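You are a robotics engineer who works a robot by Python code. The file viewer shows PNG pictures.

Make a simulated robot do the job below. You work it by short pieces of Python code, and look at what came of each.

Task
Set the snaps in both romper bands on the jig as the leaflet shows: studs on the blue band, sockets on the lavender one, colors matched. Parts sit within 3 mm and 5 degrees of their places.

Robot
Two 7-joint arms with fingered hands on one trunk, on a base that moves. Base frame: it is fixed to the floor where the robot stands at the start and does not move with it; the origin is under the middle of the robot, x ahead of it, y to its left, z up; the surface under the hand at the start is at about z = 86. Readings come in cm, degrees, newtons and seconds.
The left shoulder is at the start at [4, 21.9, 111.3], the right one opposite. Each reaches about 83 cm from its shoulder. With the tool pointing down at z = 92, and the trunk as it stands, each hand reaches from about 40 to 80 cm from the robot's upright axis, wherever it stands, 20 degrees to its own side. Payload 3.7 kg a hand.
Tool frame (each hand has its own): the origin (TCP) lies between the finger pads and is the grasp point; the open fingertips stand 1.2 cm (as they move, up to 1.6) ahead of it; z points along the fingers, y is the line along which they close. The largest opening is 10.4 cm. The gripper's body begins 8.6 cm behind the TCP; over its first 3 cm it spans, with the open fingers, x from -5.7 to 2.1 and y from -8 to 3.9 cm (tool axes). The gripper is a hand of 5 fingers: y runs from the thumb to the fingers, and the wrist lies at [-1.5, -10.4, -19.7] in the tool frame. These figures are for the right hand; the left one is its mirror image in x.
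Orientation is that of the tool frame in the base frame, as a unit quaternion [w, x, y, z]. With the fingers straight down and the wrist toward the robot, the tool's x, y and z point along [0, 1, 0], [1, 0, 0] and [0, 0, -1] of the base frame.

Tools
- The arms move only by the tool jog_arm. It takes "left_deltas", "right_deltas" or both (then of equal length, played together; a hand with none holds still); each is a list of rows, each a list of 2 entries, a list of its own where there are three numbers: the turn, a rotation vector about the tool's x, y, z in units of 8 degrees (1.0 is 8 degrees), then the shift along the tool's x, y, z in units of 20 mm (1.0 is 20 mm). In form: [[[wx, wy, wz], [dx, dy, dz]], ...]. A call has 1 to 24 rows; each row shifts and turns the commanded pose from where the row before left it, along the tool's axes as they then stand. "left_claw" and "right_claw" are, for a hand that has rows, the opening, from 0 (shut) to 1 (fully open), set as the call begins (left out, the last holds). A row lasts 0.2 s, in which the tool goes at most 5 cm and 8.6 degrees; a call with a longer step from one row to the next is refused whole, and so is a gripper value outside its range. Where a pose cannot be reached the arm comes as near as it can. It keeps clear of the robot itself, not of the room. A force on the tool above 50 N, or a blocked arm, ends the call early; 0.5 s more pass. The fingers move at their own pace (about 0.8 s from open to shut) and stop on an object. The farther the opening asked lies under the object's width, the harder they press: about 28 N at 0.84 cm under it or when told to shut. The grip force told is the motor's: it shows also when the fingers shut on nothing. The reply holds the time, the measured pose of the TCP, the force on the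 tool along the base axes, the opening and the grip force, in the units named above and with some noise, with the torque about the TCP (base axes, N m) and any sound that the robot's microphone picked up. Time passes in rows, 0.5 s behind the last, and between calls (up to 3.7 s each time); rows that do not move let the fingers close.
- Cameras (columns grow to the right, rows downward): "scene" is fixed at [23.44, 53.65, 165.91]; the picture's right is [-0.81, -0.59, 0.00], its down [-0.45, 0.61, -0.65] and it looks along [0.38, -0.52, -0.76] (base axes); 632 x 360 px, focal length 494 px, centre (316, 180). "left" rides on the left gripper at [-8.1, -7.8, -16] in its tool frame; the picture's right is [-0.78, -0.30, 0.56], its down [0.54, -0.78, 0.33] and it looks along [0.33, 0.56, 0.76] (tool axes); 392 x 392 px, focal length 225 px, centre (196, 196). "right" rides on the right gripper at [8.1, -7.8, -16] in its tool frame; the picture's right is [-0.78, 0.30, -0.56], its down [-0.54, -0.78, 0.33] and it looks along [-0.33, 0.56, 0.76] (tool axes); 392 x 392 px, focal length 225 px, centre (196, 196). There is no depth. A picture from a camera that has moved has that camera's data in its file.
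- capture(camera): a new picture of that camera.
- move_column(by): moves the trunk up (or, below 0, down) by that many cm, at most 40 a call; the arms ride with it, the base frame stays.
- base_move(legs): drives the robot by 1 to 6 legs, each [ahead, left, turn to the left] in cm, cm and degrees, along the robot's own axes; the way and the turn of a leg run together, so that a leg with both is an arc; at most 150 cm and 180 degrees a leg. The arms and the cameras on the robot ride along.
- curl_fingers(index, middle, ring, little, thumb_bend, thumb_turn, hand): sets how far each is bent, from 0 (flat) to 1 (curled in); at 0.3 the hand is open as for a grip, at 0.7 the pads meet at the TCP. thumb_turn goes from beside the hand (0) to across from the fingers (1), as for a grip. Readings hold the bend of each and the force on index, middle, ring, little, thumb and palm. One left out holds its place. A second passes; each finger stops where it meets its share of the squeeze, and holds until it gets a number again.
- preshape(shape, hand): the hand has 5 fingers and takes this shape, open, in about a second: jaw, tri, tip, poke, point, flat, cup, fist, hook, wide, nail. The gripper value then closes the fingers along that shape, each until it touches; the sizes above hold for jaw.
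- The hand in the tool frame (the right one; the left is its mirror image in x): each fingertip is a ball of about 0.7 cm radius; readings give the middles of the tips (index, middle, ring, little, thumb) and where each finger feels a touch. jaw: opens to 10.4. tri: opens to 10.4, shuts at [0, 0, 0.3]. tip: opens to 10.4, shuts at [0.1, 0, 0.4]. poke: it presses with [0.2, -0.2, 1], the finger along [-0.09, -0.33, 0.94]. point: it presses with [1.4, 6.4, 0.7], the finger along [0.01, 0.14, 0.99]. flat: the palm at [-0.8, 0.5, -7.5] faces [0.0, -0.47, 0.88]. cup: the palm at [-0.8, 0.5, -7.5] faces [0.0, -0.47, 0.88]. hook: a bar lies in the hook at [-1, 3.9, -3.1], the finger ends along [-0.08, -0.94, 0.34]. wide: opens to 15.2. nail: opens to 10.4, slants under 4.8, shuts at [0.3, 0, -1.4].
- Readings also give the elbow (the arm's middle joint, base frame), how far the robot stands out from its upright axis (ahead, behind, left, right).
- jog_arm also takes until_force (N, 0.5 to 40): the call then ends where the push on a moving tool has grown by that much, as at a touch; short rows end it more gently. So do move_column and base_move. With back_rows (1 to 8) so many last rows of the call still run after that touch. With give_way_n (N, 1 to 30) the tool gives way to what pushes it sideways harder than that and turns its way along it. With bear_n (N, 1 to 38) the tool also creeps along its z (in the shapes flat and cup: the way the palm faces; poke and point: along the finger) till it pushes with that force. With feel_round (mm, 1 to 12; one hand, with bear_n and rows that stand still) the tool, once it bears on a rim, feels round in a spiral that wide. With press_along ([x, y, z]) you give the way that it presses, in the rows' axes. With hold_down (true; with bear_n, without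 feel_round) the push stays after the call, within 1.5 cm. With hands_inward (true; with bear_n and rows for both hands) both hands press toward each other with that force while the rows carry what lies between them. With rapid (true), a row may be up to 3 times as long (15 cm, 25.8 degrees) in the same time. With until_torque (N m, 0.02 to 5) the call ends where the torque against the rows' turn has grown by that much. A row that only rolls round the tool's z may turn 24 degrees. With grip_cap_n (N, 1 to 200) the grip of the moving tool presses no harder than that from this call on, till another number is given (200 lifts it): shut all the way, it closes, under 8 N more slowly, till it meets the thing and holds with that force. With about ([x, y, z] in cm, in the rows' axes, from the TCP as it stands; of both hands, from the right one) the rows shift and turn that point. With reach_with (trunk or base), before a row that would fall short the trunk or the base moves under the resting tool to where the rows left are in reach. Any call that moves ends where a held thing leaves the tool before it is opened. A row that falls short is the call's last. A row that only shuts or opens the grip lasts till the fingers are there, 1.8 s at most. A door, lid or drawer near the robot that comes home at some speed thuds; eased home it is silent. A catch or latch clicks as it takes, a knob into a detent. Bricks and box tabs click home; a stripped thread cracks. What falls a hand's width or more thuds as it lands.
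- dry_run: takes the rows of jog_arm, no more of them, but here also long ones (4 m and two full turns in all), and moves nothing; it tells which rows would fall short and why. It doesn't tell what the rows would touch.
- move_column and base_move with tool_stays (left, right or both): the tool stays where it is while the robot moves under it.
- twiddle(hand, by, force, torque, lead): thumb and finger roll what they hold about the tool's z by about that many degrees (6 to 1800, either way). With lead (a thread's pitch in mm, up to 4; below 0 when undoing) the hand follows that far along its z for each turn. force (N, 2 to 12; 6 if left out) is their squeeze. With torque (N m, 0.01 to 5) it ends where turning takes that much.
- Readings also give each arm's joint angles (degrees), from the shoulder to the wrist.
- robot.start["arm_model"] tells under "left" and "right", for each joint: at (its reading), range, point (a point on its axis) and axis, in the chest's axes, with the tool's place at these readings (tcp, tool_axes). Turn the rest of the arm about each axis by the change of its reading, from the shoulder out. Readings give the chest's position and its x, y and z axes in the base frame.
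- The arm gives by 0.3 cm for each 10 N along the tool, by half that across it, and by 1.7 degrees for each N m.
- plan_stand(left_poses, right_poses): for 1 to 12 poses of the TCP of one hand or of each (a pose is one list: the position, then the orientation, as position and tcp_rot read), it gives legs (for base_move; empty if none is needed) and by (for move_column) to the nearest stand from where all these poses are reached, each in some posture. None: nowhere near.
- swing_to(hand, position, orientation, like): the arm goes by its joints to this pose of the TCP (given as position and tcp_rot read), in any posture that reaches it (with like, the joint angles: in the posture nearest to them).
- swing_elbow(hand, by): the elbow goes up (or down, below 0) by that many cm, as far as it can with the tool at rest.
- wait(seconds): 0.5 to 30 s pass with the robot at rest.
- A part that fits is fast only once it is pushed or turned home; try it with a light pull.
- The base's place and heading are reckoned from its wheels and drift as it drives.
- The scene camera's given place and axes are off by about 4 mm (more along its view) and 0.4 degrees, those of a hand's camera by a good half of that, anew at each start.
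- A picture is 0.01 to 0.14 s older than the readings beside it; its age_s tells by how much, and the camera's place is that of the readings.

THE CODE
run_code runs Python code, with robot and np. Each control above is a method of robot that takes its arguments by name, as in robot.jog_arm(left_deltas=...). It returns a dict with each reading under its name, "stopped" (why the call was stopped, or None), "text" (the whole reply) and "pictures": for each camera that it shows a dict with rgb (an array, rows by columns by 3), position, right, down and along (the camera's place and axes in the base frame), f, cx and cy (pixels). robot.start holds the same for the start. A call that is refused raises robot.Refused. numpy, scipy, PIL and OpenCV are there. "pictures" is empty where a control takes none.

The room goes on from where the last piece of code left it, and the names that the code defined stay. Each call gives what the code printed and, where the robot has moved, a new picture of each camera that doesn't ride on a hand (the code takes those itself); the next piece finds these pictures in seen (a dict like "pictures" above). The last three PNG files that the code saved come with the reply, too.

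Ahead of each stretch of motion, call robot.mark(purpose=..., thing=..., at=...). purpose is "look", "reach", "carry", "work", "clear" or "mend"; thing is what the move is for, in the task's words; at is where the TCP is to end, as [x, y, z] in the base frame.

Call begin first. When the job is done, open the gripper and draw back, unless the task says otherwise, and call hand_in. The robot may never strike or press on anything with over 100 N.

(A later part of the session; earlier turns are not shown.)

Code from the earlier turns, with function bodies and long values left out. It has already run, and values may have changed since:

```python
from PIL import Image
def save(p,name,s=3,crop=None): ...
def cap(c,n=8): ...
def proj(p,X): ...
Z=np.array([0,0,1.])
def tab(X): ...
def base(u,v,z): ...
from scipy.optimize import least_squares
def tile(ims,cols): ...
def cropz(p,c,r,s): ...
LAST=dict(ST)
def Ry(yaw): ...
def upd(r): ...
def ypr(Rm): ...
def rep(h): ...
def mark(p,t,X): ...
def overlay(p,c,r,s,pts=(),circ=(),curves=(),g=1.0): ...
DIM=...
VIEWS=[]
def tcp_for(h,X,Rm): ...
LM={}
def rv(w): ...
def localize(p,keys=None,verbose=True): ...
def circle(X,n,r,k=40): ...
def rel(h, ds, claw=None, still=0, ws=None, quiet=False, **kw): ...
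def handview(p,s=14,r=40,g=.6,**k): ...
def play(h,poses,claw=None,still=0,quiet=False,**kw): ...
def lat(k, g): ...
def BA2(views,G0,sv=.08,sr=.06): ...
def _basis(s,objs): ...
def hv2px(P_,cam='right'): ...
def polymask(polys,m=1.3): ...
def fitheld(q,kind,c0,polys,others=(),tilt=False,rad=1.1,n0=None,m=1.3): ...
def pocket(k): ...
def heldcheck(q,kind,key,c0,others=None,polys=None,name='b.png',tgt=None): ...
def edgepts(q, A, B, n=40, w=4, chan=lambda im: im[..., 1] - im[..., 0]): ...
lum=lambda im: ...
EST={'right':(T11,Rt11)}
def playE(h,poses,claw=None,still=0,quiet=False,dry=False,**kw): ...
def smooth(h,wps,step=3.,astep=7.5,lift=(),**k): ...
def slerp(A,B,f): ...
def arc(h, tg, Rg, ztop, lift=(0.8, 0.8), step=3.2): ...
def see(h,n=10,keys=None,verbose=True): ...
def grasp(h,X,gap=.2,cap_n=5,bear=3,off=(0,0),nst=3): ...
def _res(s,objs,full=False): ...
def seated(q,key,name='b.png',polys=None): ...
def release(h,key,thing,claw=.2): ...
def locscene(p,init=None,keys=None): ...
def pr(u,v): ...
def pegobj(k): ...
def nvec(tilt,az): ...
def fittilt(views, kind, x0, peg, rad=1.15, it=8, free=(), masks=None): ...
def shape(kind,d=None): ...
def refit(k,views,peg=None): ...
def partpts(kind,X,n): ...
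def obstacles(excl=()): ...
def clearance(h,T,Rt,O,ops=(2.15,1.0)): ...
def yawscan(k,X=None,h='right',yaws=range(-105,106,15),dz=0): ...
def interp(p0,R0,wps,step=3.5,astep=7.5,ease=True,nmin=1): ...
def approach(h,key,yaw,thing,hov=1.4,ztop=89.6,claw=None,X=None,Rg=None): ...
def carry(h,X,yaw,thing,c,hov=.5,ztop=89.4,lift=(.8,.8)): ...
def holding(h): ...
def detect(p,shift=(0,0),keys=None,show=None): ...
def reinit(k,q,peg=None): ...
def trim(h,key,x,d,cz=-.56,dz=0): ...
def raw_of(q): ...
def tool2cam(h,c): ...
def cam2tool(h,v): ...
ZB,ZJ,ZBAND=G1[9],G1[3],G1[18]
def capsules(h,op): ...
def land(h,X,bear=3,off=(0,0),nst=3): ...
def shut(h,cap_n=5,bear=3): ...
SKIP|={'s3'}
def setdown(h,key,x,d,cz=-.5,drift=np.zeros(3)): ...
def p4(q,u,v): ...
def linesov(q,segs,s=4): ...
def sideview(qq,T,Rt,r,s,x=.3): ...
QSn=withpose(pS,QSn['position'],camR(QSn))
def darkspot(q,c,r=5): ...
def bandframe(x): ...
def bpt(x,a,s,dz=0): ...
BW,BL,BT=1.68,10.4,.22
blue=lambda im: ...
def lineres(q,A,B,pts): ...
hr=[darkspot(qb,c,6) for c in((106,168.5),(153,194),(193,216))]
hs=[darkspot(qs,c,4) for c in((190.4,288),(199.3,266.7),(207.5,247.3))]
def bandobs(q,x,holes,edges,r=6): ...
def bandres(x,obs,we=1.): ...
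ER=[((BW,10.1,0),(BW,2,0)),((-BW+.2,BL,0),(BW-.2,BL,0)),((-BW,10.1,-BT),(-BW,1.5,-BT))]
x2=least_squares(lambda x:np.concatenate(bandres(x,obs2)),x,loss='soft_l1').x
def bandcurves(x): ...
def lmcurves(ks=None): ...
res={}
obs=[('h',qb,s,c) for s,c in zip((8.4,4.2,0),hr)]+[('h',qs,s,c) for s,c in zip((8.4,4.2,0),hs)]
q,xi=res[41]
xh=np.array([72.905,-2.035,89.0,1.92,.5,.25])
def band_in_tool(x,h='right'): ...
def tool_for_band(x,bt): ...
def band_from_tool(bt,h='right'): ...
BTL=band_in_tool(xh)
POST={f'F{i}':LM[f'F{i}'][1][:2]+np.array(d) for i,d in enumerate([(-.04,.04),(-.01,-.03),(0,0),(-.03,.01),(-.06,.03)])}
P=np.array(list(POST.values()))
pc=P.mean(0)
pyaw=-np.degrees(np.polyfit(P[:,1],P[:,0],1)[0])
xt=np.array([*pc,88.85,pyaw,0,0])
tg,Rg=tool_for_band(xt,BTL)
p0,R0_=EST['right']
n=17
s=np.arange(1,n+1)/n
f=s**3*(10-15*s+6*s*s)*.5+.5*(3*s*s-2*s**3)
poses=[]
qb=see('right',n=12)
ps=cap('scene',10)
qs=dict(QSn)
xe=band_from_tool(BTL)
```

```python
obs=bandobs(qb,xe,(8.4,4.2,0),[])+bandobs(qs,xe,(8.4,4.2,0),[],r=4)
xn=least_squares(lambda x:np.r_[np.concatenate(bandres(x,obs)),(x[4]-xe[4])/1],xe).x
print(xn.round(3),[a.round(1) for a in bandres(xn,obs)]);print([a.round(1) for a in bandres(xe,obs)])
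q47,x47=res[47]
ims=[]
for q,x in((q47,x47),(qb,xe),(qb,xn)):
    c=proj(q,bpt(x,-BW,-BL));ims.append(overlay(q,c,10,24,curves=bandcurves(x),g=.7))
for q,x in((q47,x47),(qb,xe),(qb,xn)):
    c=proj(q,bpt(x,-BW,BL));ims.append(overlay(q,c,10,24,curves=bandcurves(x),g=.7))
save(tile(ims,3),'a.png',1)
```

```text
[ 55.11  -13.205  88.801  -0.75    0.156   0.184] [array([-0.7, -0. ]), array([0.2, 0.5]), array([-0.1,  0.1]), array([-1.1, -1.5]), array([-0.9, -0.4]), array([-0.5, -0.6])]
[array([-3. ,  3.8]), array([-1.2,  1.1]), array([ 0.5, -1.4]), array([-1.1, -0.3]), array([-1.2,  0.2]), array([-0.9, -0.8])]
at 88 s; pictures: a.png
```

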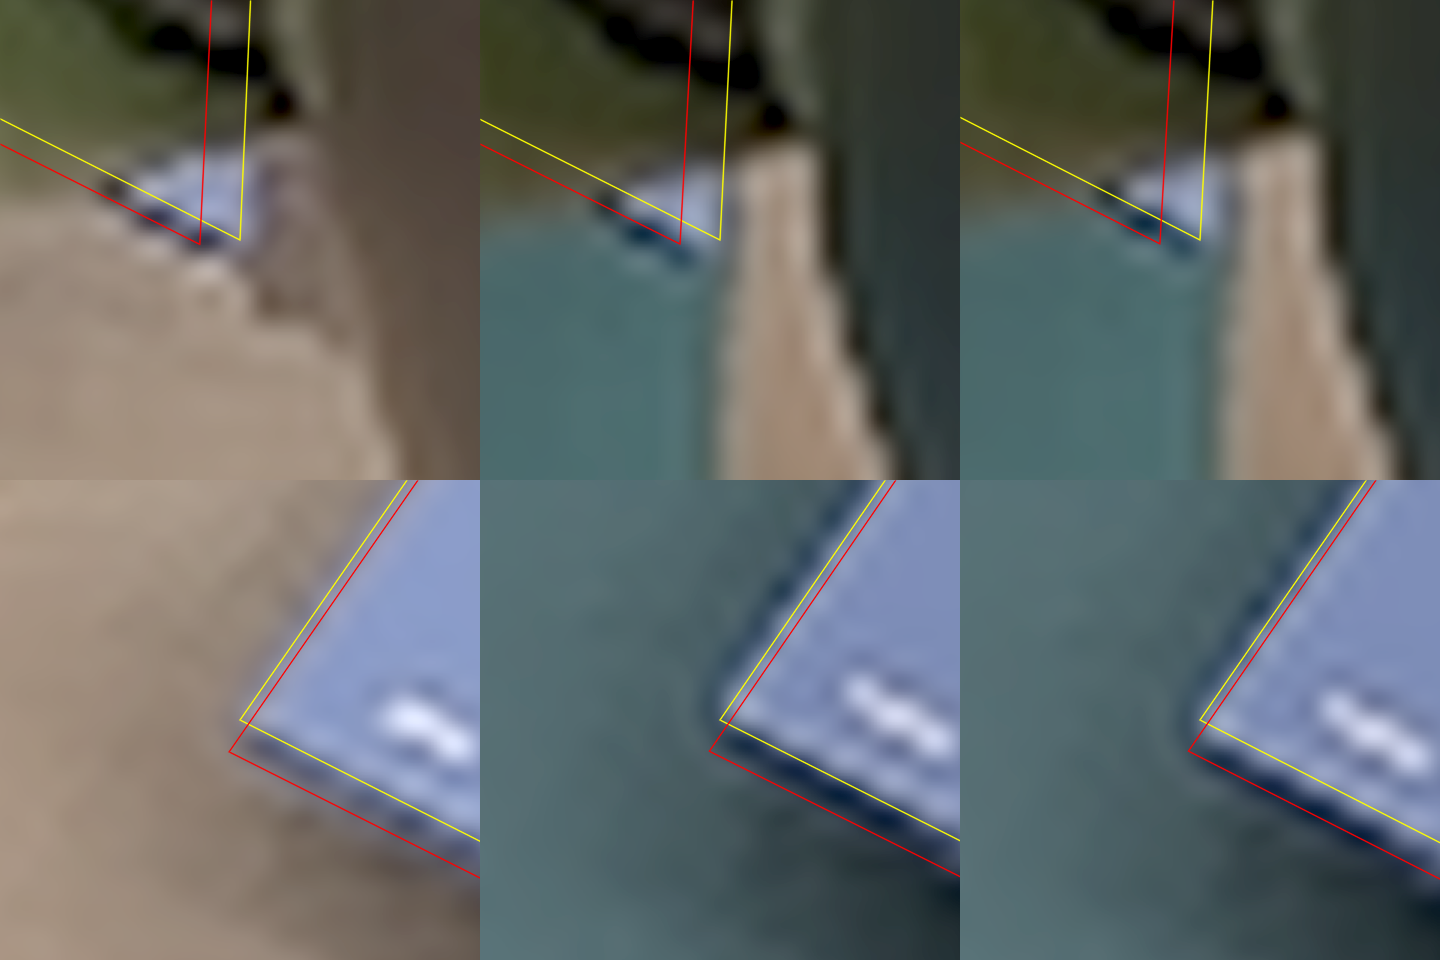

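```python
BTL=band_in_tool(xn)
def bandfit(xe,scene=True,n=12):
    global qb,qs
    qb=see('right',n=n);xe=band_from_tool(BTL)
    obs=bandobs(qb,xe,(8.4,4.2,0),[])
    if scene:
        ps=cap('scene',10);qs=dict(QSn);qs['rgb']=ps['rgb'];obs+=bandobs(qs,xe,(8.4,4.2,0),[],r=4)
    xn=least_squares(lambda x:np.r_[np.concatenate(bandres(x,obs)),(x[4]-xe[4])/1],xe).x
    print('rigid',xe.round(3),'fit',xn.round(3),[a.round(1) for a in bandres(xn,obs)])
    print('holes-posts',[(tab(bpt(xn,0,s,-BT))-np.r_[p,ZJ+.74]).round(2).tolist() for s,p in zip((8.4,4.2,0,-4.2,-8.4),P)])
    return xe,xn
xt=np.array([*pc,88.60,pyaw,xn[4],0])
tg,Rg=tool_for_band(xt,BTL);print(tab(tg-EST['right'][0]).round(3))
p0,R0_=EST['right']
mark('carry','blue band',tg-Z*.55)
playE('right',[(p0+(tg-p0)*f,slerp(R0_,Rg,f)) for f in(.6,1)],still=1)
xe,xn=bandfit(xe)
```

```text
[ 0.085  0.039 -0.2  ]
right t 88.7 uvz [ 53.16 -13.24  89.25] yaw,tilt -5.43 [ 0.95 -0.9 ] F [-0.2  0.5  0.7] open 3.15 grip 1.3 ff [1.2, 0.0, 0.0, 0.0, 1.3, 0.0] stop None
  tips [0.65, 4.17, 0.45] [0.24, -0.48, 0.07] q [102.7, 24.4, -107.7, 130.3, -124.3, 88.6, -65.0]
  >> right_touch: [[0.54, 3.55, 0.5], -, -, -, [0.18, 0.15, 0.32]]
  >> right joints allow a turn about the tool's z of: [270.0, -70.0]
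see [ 53.245 -13.324  89.131] -5.58 [ 0.86 -0.83] vs expected [0.03 0.08 0.02] n 15 med 0.13 bad []
rigid [ 55.222 -13.09   88.617  -0.786   0.092   0.2  ] fit [ 5.5225e+01 -1.3089e+01  8.8624e+01 -8.4700e-01  9.2000e-02  4.0000e-03] [array([-0.3, -0. ]), array([0. , 0.1]), array([0. , 0.3]), array([-0.5, -0.4]), array([ 0.2, -0.3]), array([-1.1, -0.4])]
holes-posts [[0.1, 0.04, 0.21], [0.04, 0.11, 0.21], [0.0, 0.08, 0.21], [0.01, 0.07, 0.21], [0.01, 0.05, 0.21]]
at 89 s; pictures: scene
```

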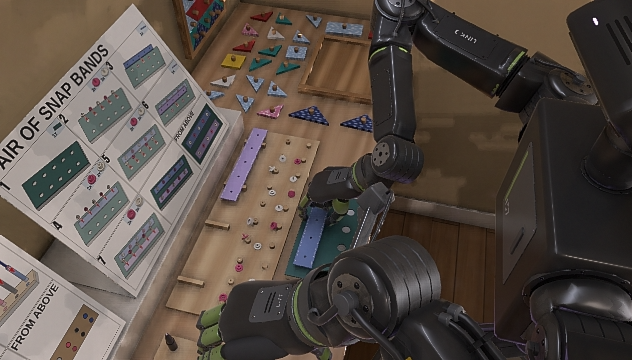

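```python
BTL=band_in_tool((xe+xn)/2)
xt=np.array([*pc,88.52,pyaw+.05,xn[4],0.1])
tg,Rg=tool_for_band(xt,BTL);print(tab(tg-EST['right'][0]).round(3))
playE('right',[(tg,Rg)],still=1)
xe,xn=bandfit(xe)
```

```text
[-0.029 -0.082 -0.1  ]
right t 89.2 uvz [ 53.12 -13.45  88.99] yaw,tilt -5.02 [ 0.8  -0.86] F [ 0.4 -0.1  0.5] open 3.15 grip 1.3 ff [1.2, 0.0, 0.0, 0.0, 1.2, 0.0] stop None
  tips [0.65, 4.17, 0.45] [0.24, -0.48, 0.07] q [102.7, 24.8, -107.9, 130.6, -124.6, 88.3, -65.5]
  >> right_touch: [[0.58, 3.6, 0.57], -, -, -, [0.13, 0.17, 0.35]]
  >> right joints allow a turn about the tool's z of: [270.0, -70.0]
see [ 53.173 -13.462  89.021] -5.03 [ 0.86 -0.84] vs expected [-0.04 -0.06 -0.01] n 15 med 0.12 bad []
rigid [ 5.5149e+01 -1.3208e+01  8.8509e+01 -2.6900e-01  7.8000e-02  8.4000e-02] fit [ 5.5153e+01 -1.3212e+01  8.8516e+01 -8.1000e-02  7.8000e-02  2.4300e-01] [array([-0.9, -0. ]), array([1.1, 0.3]), array([-0.1,  0.1]), array([-0.7, -0.3]), array([-1. , -0.5]), array([0.1, 0.8])]
holes-posts [[-0.08, -0.08, 0.13], [-0.09, -0.01, 0.12], [-0.07, -0.04, 0.1], [-0.01, -0.05, 0.08], [0.05, -0.07, 0.06]]
at 89 s; pictures: scene
```

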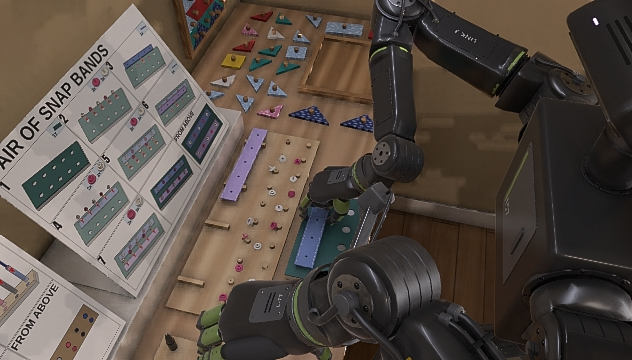

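```python
p0,R0_=EST['right']
d=base(.035,.04,0)-base(0,0,0);Rg=rv([0,0,-.2])@R0_
poses=[(p0+d-Z*z,Rg) for z in(.05,.15,.25,.37)]
playE('right',poses,still=1)
xe,xn=bandfit(xe)
save(tile([overlay(qb,(100,165),45,8,curves=bandcurves(xe)),overlay(qb,(185,215),45,8,curves=bandcurves(xe)),overlay(qb,(268,272),20,18,curves=bandcurves(xe)),overlay(qs,(315,230),50,7.2)],2),'b.png',1)
```

```text
right t 90.9 uvz [ 53.3  -13.32  88.79] yaw,tilt -5.02 [ 0.89 -0.8 ] F [-0.1  0.4  0.3] open 2.49 grip 0.7 ff [0.7, 0.0, 0.0, 0.0, 0.0, 0.0] stop stopped in row 5 (right hand): the held thing left the tool; the commanded pose is now the measured one
  tips [0.63, 4.15, 0.51] [0.11, 0.22, -0.05] q [102.4, 24.6, -108.2, 130.3, -125.1, 88.2, -65.4]
  >> right_touch: [[0.97, 4.49, 1.21], -, -, -, -]
  >> right joints allow a turn about the tool's z of: [270.0, -70.0]
  >> stopped in row 5 (right hand): the held thing left the tool; the commanded pose is now the measured one
see [ 53.278 -13.404  88.836] -5.05 [ 0.83 -0.97] vs expected [0.07 0.02 0.18] n 15 med 0.13 bad ['q0']
rigid [ 5.5254e+01 -1.3152e+01  8.8323e+01 -2.9200e-01  5.2000e-02 -4.1000e-02] fit [ 5.5180e+01 -1.3157e+01  8.7736e+01 -4.0000e-02  5.2000e-02  3.3400e-01] [array([ 1. , -0.6]), array([-2. ,  0.9]), array([ 1.3, -0.5]), array([ 0.5, -0.5]), array([0.9, 0.6]), array([-0.9,  1. ])]
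holes-posts [[-0.06, -0.03, -0.63], [-0.06, 0.04, -0.66], [-0.04, 0.01, -0.68], [0.02, 0.0, -0.71], [0.08, -0.02, -0.73]]
at 91 s; pictures: scene, b.png
```

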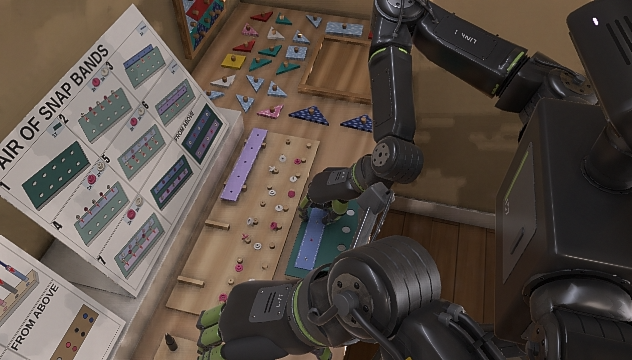

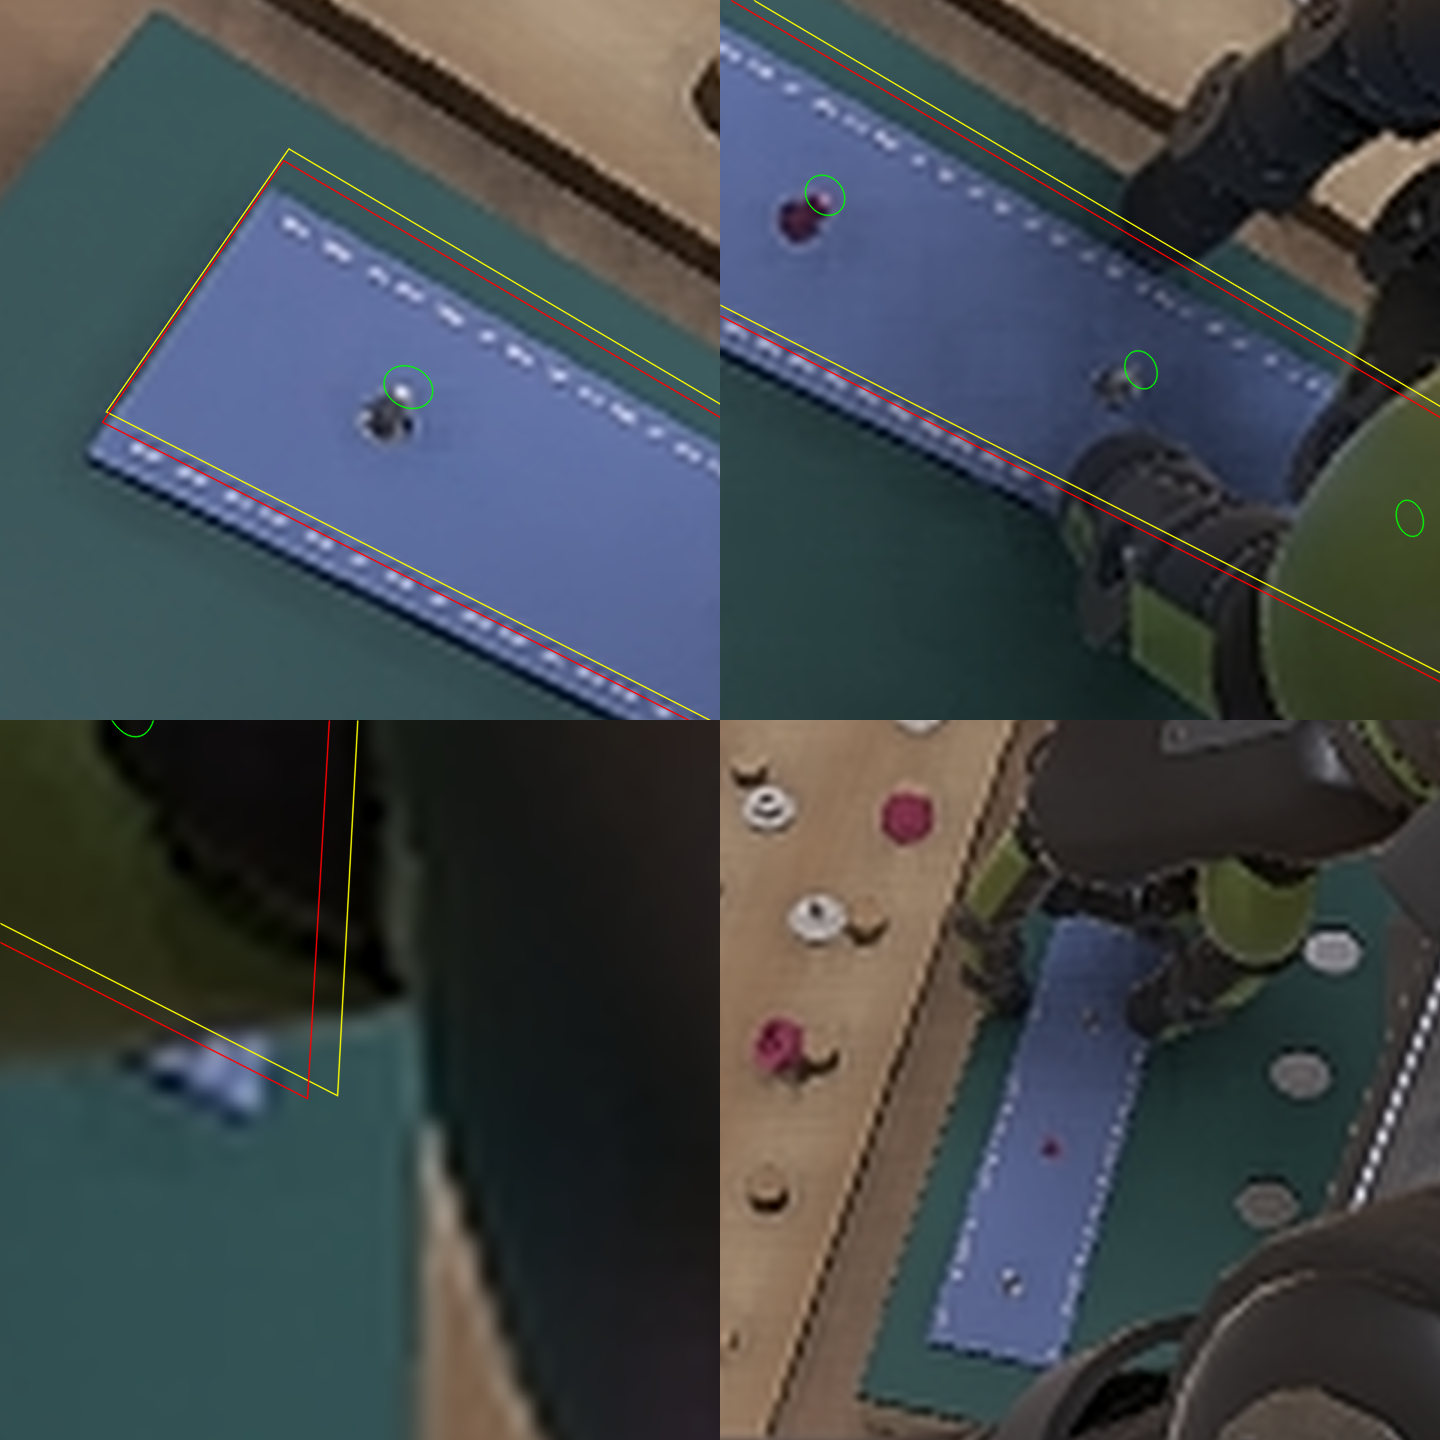

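```python
def yawscan2(k,X=None,h='right',yaws=range(-90,61,15),dz=0,ops=(1.5,.86),excl=()):
    X=base(*LM[k][1]) if X is None else X;O=obstacles((k,)+tuple(excl));s=k.ljust(4)
    for y in yaws:
        d,w=clearance(h,tcp_for(h,X+Z*dz,Ry(y)),Ry(y),O,ops);s+=' %d:%.2f%s'%(y,d,'('+w+')' if d<.2 else '')
    print(s)
for k in('s3','s20','s7','s12','s14'): print(LM[k][1].round(2));yawscan2(k,dz=.3)
for k in ('s3','k1'):
    old=LM[k][1].copy();refit(k,[res[37][0],res[41][0],res[47][0]],peg={'s3':'q2','k1':'q0'}[k])
for k,pg in(('s14',None),('s12','p1'),('k11',None)): refit(k,[res[37][0],res[41][0],res[47][0]],peg=pg)
```

```text
[66.56 -0.57 86.61]
s3   -90:-0.39(q2) -75:-0.66(q2) -60:-0.43(q2) -45:-0.33(q2) -30:-0.07(q2) -15:0.22 0:0.50 15:0.24 30:0.44 45:0.25 60:-0.01(q2)
[ 63.25 -28.53  86.61]
s20  -90:0.35 -75:0.17(p7) -60:0.35 -45:0.19(p8) -30:-0.06(p8) -15:-0.28(p8) 0:-0.40(k9) 15:-0.38(p8) 30:-0.38(p8) 45:-0.38(p8) 60:-0.27(p8)
[ 65.99 -18.83  86.61]
s7   -90:-0.20(q6) -75:-0.38(q6) -60:-0.58(q6) -45:-0.54(q6) -30:-0.38(q6) -15:-0.17(q6) 0:-0.20(c18) 15:-0.22(c18) 30:0.33 45:0.56 60:0.30
[63.48  1.63 86.61]
s12  -90:0.11(p1) -75:-0.15(p1) -60:-0.35(p1) -45:-0.38(p1) -30:-0.38(p1) -15:-0.38(p1) 0:-0.25(p1) 15:-0.01(p1) 30:0.25 45:0.51 60:0.13(p2)
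[64.86 -5.84 86.61]
s14  -90:1.05 -75:0.69 -60:0.28 -45:-0.01(q3) -30:-0.49(c4) -15:-0.55(c4) 0:-0.22(q3) 15:-0.20(p3) 30:-0.08(p3) 45:0.32 60:0.37
s3 [66.56 -0.57] [66.69 -0.65] 5.1 3
k1 [67.26  5.72] [67.32  5.72] 5.9 3
s14 [64.86 -5.84] [64.84 -5.85] 5.2 3
s12 [63.48  1.63] [63.46  1.62] 5.5 3
k11 [63.72  5.56] [63.72  5.56] 6.1 3
at 91 s; pictures: none, as the robot has not moved
```

```python
p0,R0_=EST['right']
wp=base(56.5,-10.2,91.3)
mark('clear','blue band',wp)
playE('right',smooth('right',[(p0+Z*1.9+(wp-p0)*[.2,.2,0],R0_),(wp,Ry(-2))],step=2.2,lift=(.7,)))
upd(robot.preshape(shape='nail',hand='right'));rep('right')
q=see('right')
ps=cap('scene',10);qs=dict(QSn);qs['rgb']=ps['rgb']
save(q,'a.png',2.5)
save(cropz(qs,(320,225),60,8),'b.png',1)
```

```text
right t 92.4 uvz [ 56.42 -10.11  91.37] yaw,tilt -1.91 [0.19 0.13] F [0.4 0.6 0.7] open 2.61 grip 0.0 ff [0.0, 0.0, 0.1, 0.1, 0.0, 0.0] stop None
  tips [0.56, 3.91, 0.54] [0.24, -0.13, -0.04] q [104.0, 21.7, -104.2, 121.4, -120.2, 83.9, -74.0]
  >> right joints allow a turn about the tool's z of: [290.0, -70.0]
right t 93.3 uvz [ 56.42 -10.1   91.37] yaw,tilt -1.91 [0.29 0.19] F [ 0.4 -0.6 -0.2] open 9.77 grip 0.0 ff [0.0, 0.0, 0.0, 0.0, 0.1, 0.0] stop None
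  tips [0.01, 5.88, 0.27] [0.04, -5.69, 0.15] q [104.0, 21.7, -104.3, 121.5, -120.3, 83.9, -73.9]
see [ 56.49  -10.162  91.321] -2.02 [0.17 0.24] vs expected [-0.01  0.04  0.02] n 16 med 0.08 bad []
at 101 s; pictures: scene, a.png, b.png
```

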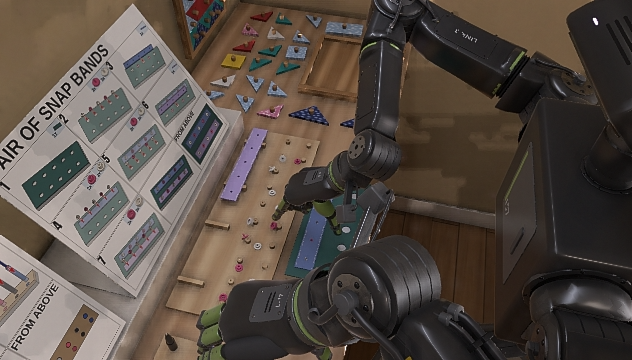

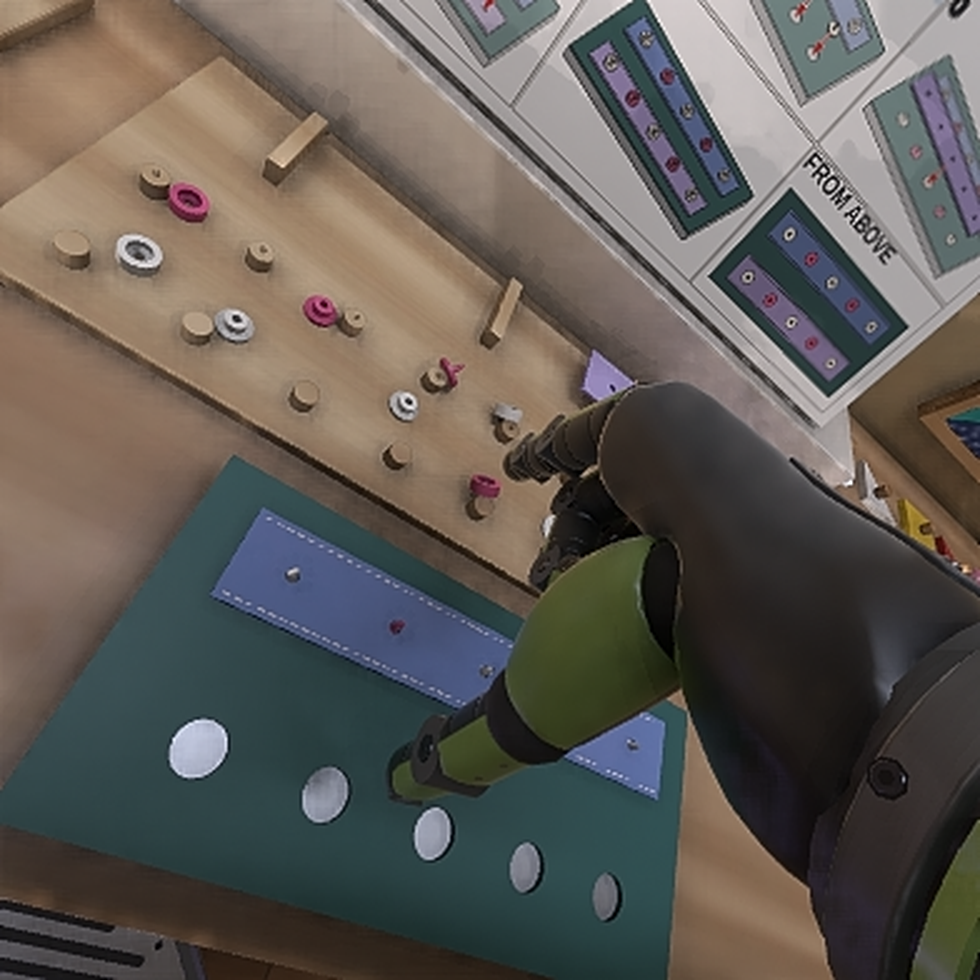

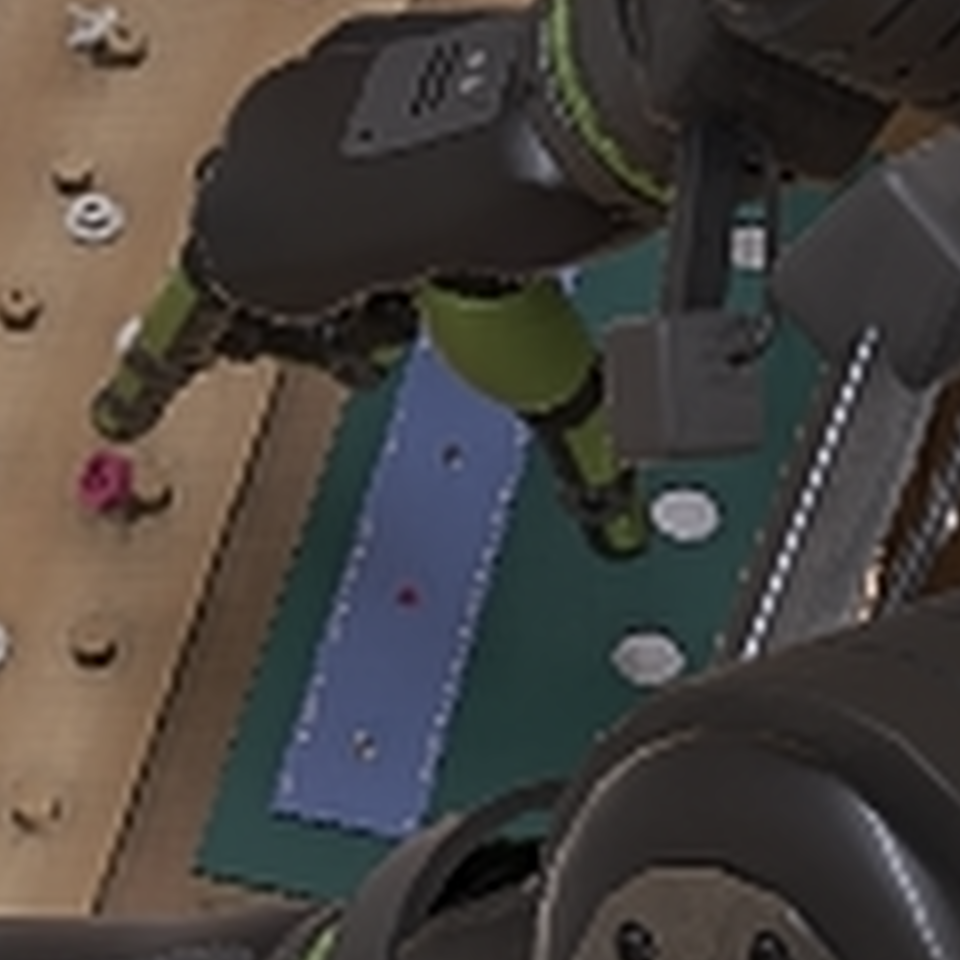

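```python
QB=q
xj=np.array([*pc,87.68,pyaw,0,0])
chan_b=lambda im:im[...,2]+.5*im[...,0]-im[...,1]*.5
def bandedges(q,x,edges,chan=chan_b,w=2.5):
    ob=[]
    for A,B in edges:
        qq=dict(q);qq['cam']='scene'
        pts=edgepts(qq,bpt(x,*A),bpt(x,*B),n=30,w=w,chan=chan)
        if len(pts)>4: ob.append(('e',q,(A,B),pts))
    return ob
EJ=[((BW,10.1,0),(BW,1,0)),((-BW+.2,BL,0),(BW-.2,BL,0)),((-BW,10.1,0),(-BW,0,0)),((-BW+.2,-BL,0),(BW-.2,-BL,0)),((-BW,-7,0),(-BW,-10,0))]
ob=bandedges(q,xj,EJ)+bandedges(qs,xj,[EJ[0],EJ[1],((-BW,10.1,0),(-BW,1,0))])
print([lineres(o[1],bpt(xj,*o[2][0]),bpt(xj,*o[2][1]),o[3]).mean().round(2) for o in ob])
ims=[]
for i in(0,1,2,4):
    X=base(*P[i],ZJ+.22)
    ims.append(overlay(q,proj(q,X),12,15,curves=[(circle(X,Z,.225),(0,255,0)),(circle(X+Z*.32,Z,.125),(255,255,0)),(circle(X+Z*.52,Z,.05),(255,0,0))],g=.7))
    ims.append(overlay(q,proj(q,X),12,15,g=.7))
save(tile(ims,4),'a.png',1)
save(tile([overlay(q,(100,225),40,9,curves=bandcurves(xj)),overlay(q,(245,300),25,14.4,curves=bandcurves(xj))],2),'b.png',1)
```

```text
[np.float64(0.44), np.float64(0.05), np.float64(0.93), np.float64(0.07), np.float64(-0.31), np.float64(0.42), np.float64(0.04), np.float64(0.35)]
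at 101 s; pictures: a.png, b.png
```

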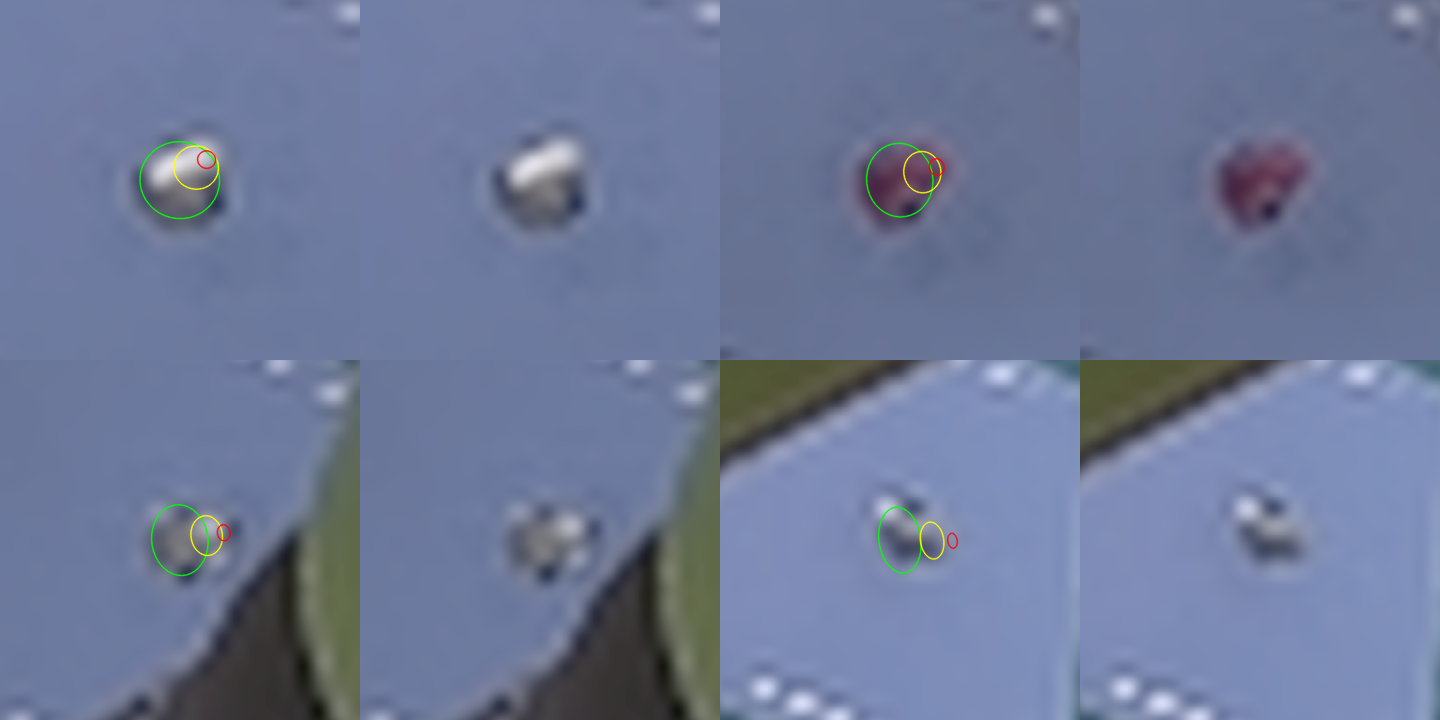

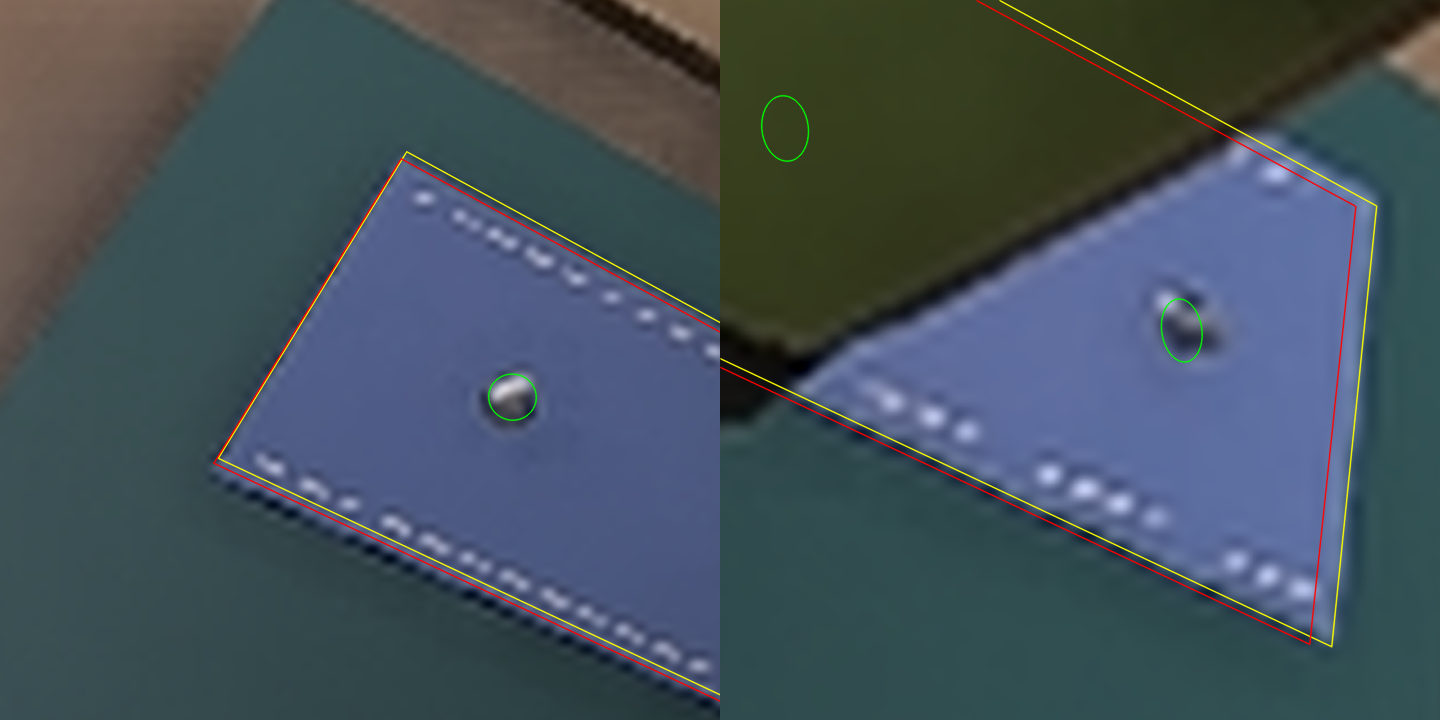

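```python
refit('s3',[res[37][0],res[41][0],res[47][0],QB],peg='q2')
def approach2(h,key,yaw,thing,hov=1.4,ztop=89.6,claw=None,X=None,Rg=None,lift=(.8,.8),zg=0.):
    X=base(*LM[key][1]) if X is None else X;Rg=Ry(yaw) if Rg is None else Rg;tg=tcp_for(h,X+Z*hov,Rg);poses=arc(h,tg,Rg,ztop,lift=lift)
    t=playE(h,poses,dry=True)
    if not t.startswith('every row'): print(t);return None
    mark('reach',thing,tcp_for(h,X+Z*zg,Rg));playE(h,poses,claw=claw,still=2)
    SKIP.add(key);q=see(h);T,Rt=EST[h]
    print('part in tool',(Rt.T@(X-T)).round(2))
    if key in LM:
        kind=LM[key][0];D=DIM[kind];cv_=[(circle(X+Z*(D['h'] if kind=='socket' else D['t']),Z,D['r']),(0,255,0))]
    else: cv_=[]
    Image.fromarray(tile([cropz(q,(196,196),196,2.5),overlay(q,(197 if h=='right' else 195,232),35,14,curves=cv_,g=.6)],2)).save('a.png')
    return q
q=approach2('right','s3',2,'pink stud',hov=1.5,ztop=90.5,claw=.145,lift=(),zg=.3)
```

```text
s3 [66.69 -0.65] [66.7  -0.65] 5.4 4
right t 104.8 uvz [67.01 -0.88 87.53] yaw,tilt 2.13 [ 0.07 -0.09] F [ 1.8  0.2 -0.3] open 1.59 grip 0.0 ff [0.0, 0.1, 0.1, 0.0, 0.0, 0.1] stop None
  tips [0.31, 1.54, -1.43] [0.27, -1.59, -1.53] q [96.5, 4.6, -105.3, 86.7, -121.0, 71.6, -90.6]
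  >> right joints allow a turn about the tool's z of: [70.0, -50.0]
see [66.946 -0.871 87.494] 2.1 [ 0.   -0.04] vs expected [ 0.09  0.05 -0.12] n 9 med 0.14 bad []
part in tool [ 0.23 -0.23  0.88]
at 105 s; pictures: scene, a.png
```

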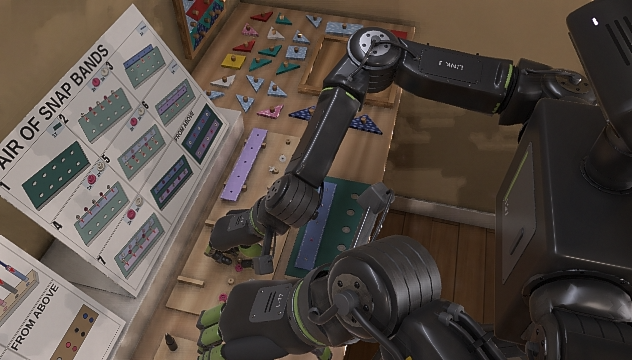

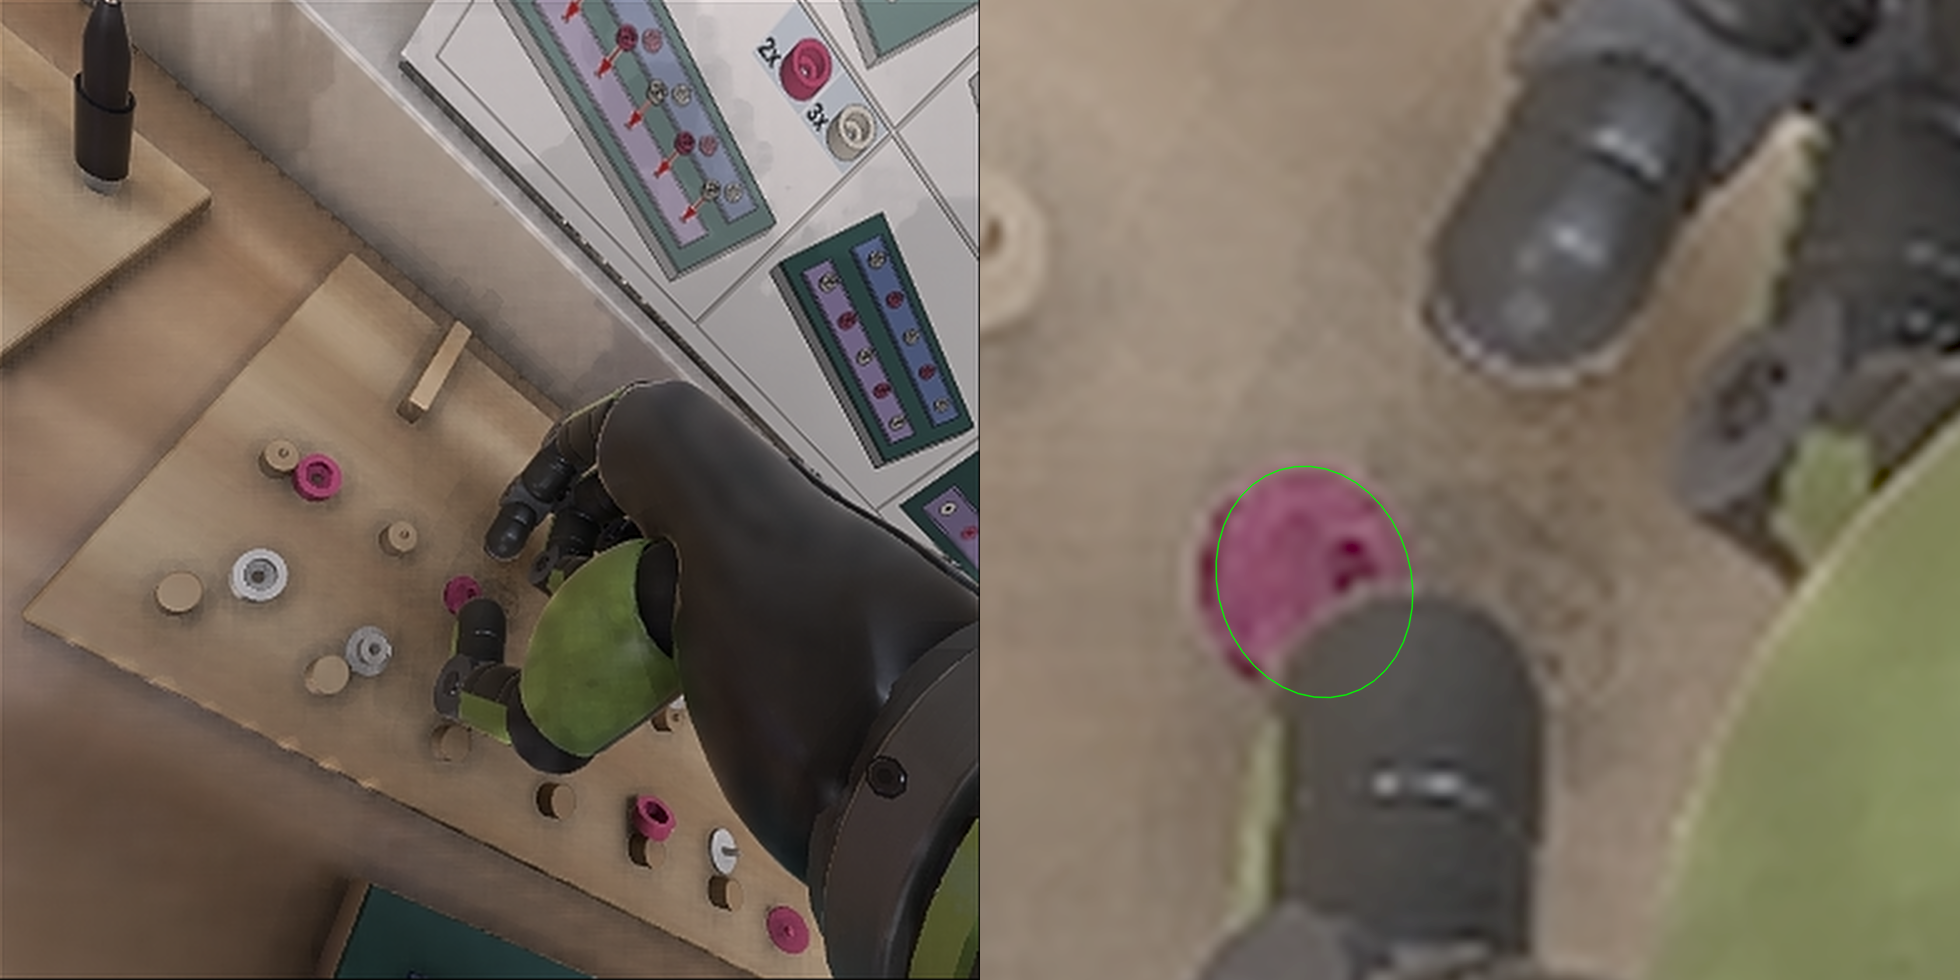

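```python
for i,v in enumerate(VIEWS):
    if 'tips' in v and v.get('cam')=='right' and abs(v['tips'][0][1])<2.5: print(i,v.get('t'),v['tips'][0],v['tips'][4],tab(v['tcp'])[2].round(2))
print(LAST['text'])
```

```text
0 None [ 0.27  2.08 -1.36] [ 0.23 -2.15 -1.47] 93.89
1 6.3 [ 0.19  1.96 -1.41] [ 0.31 -1.86 -1.43] 88.49
2 8.2 [ 0.19  1.96 -1.41] [ 0.31 -1.86 -1.43] 87.14
3 9.7 [ 0.19  1.96 -1.41] [ 0.31 -1.86 -1.43] 86.5
4 10.9 [ 0.19  1.96 -1.41] [ 0.18 -1.92 -1.46] 86.2
5 12.6 [ 0.39  1.08 -1.39] [ 0.17 -1.38 -1.53] 86.22
6 15.3 [ 0.26  1.18 -1.42] [ 0.31 -1.49 -1.49] 87.76
7 16.5 [ 0.26  1.18 -1.42] [ 0.31 -1.49 -1.49] 87.0
8 17.4 [ 0.26  1.18 -1.42] [ 0.31 -1.49 -1.49] 86.98
9 19.3 [ 0.29  1.55 -1.41] [ 0.29 -2.   -1.47] 87.01
10 21.7 [ 0.23  1.85 -1.43] [ 0.14 -1.95 -1.4 ] 87.28
11 25.2 [ 0.39  1.12 -1.38] [ 0.32 -1.4  -1.51] 86.16
12 27.7 [ 0.41  1.01 -1.33] [ 0.32 -1.4  -1.51] 87.4
13 28.6 [ 0.41  1.03 -1.42] [ 0.32 -1.4  -1.51] 87.03
14 29.4 [ 0.41  1.03 -1.42] [ 0.32 -1.4  -1.51] 87.02
15 30.9 [ 0.34  1.55 -1.49] [ 0.31 -1.59 -1.63] 86.95
16 33.3 [ 0.21  1.75 -1.35] [ 0.37 -1.79 -1.44] 87.63
17 36.1 [ 0.41  1.07 -1.43] [ 0.31 -1.44 -1.47] 86.08
18 38.5 [ 0.45  1.06 -1.26] [ 0.31 -1.44 -1.47] 87.27
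19 39.5 [ 0.45  1.06 -1.26] [ 0.31 -1.44 -1.47] 87.06
20 40.7 [ 0.3   1.77 -1.37] [ 0.3  -1.96 -1.47] 87.02
21 42.7 [ 0.28  1.81 -1.39] [ 0.3  -1.96 -1.47] 88.2
22 43.5 [ 0.28  1.81 -1.39] [ 0.3  -1.96 -1.47] 86.91
23 45.4 [ 0.43  1.1  -1.23] [ 0.29 -1.32 -1.51] 86.89
24 47.4 [ 0.43  1.1  -1.23] [ 0.29 -1.32 -1.51] 87.37
25 48.4 [ 0.43  1.1  -1.23] [ 0.29 -1.32 -1.51] 87.13
26 49.2 [ 0.43  1.1  -1.23] [ 0.29 -1.32 -1.51] 87.24
27 50.7 [ 0.24  1.73 -1.45] [ 0.3  -1.54 -1.66] 86.94
28 54.2 [ 0.16  1.83 -1.52] [ 0.3  -1.82 -1.6 ] 87.58
29 55.5 [ 0.3  1.8 -1.4] [ 0.3  -1.82 -1.6 ] 86.08
30 56.6 [ 0.25  1.69 -1.36] [ 0.3  -1.82 -1.6 ] 86.1
31 59.1 [ 0.44  1.1  -1.36] [ 0.29 -1.48 -1.47] 86.07
32 60.8 [ 0.44  1.1  -1.36] [ 0.29 -1.48 -1.47] 87.39
33 61.8 [ 0.43  1.12 -1.41] [ 0.29 -1.48 -1.47] 87.03
34 62.6 [ 0.43  1.12 -1.41] [ 0.29 -1.48 -1.47] 87.12
35 63.3 [ 0.34  1.16 -1.3 ] [ 0.29 -1.48 -1.47] 87.13
36 64.8 [ 0.27  1.81 -1.33] [ 0.25 -1.88 -1.49] 87.03
55 104.8 [ 0.31  1.54 -1.43] [ 0.27 -1.59 -1.53] 87.53
t: 104.8
left_position: [40.81, 38.88, 113.42]
left_tcp_rot: [0.0, 0.561, 0.828, -0.002]
left_wrist_force: [0.4, -0.2, 0.8]
left_mean force: [-0.12, -0.04, 0.27]
left_moment: [-0.02, 0.04, -0.03]
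left_opening: 10.35
left_finger_force: 0.0
left_shape: jaw
left_bend: [0.3, 0.3, 0.3, 0.3, 0.3, 0.97]
left_finger forces: [0.0, 0.0, 0.0, 0.0, 0.1, 0.1]
left_fingertips: [[-0.6, 5.8, 0.31], [1.13, 5.85, 0.38], [2.78, 5.97, 0.02], [4.36, 5.69, -1.88], [0.03, -5.92, 0.25]]
left_joint angles: [0.0, 118.9, 32.8, 121.7, 105.9, -71.8, 46.0]
left_elbow: [2.95, 45.76, 127.71]
right_position: [62.59, 23.96, 87.53]
right_tcp_rot: [0.001, 0.546, 0.838, 0.0]
right_wrist_force: [1.6, 0.8, -0.3]
right_mean force: [-0.22, 0.32, -0.05]
right_moment: [0.01, 0.0, 0.0]
right_opening: 1.59
right_finger_force: 0.0
right_shape: nail
right_bend: [0.73, 0.93, 0.95, 0.96, 0.5, 1.0]
right_finger forces: [0.0, 0.1, 0.1, 0.0, 0.0, 0.1]
right_fingertips: [[0.31, 1.54, -1.43], [-0.91, -0.37, -4.71], [-2.53, -0.74, -5.49], [-3.58, -0.86, -6.18], [0.27, -1.59, -1.53]]
right_joint angles: [96.5, 4.6, -105.3, 86.7, -121.0, 71.6, -90.6]
right_elbow: [57.58, -9.93, 114.45]
right joints allow a turn about the tool's z of: [70.0, -50.0]
trunk travel left (down, up): [-35.0, 12.1]
robot x, y, heading: [15.97, -1.89, 21.8]
stands out: [58.7, 37.4, 57.2, 28.6]
chest position: [16.03, -2.01, 111.21]
chest axes: [[0.9299, 0.3677, -0.0014], [-0.3677, 0.9299, -0.0018], [0.0007, 0.0022, 1.0]]
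at 105 s; pictures: none, as the robot has not moved
```

```python
X=base(*LM['s3'][1])
yawscan2('s3',yaws=[2],ops=(1.6,.95))
q,c=land('right',X)
```

```text
s3   2:0.26
right t 106.3 uvz [66.88 -0.92 86.13] yaw,tilt 2.13 [ 0.07 -0.09] F [0.1 0.2 3.1] open 1.6 grip 0.1 ff [2.2, 0.0, 0.0, 0.0, 0.9, 0.0] stop None
  tips [0.28, 1.45, -1.43] [0.32, -1.5, -1.46] q [95.0, 4.4, -106.4, 86.6, -122.7, 70.7, -89.4]
  >> right_touch: [[0.6, 1.76, -0.7], -, -, -, [0.36, -1.45, -0.81]]
  >> right joints allow a turn about the tool's z of: [70.0, -50.0]
see [66.841 -0.89  86.004] 2.04 [ 0.16 -0.01] vs expected [-0.01  0.03 -0.11] n 8 med 0.08 bad []
part in tool [ 0.24 -0.13 -0.61]
at 106 s; pictures: scene, a.png
```

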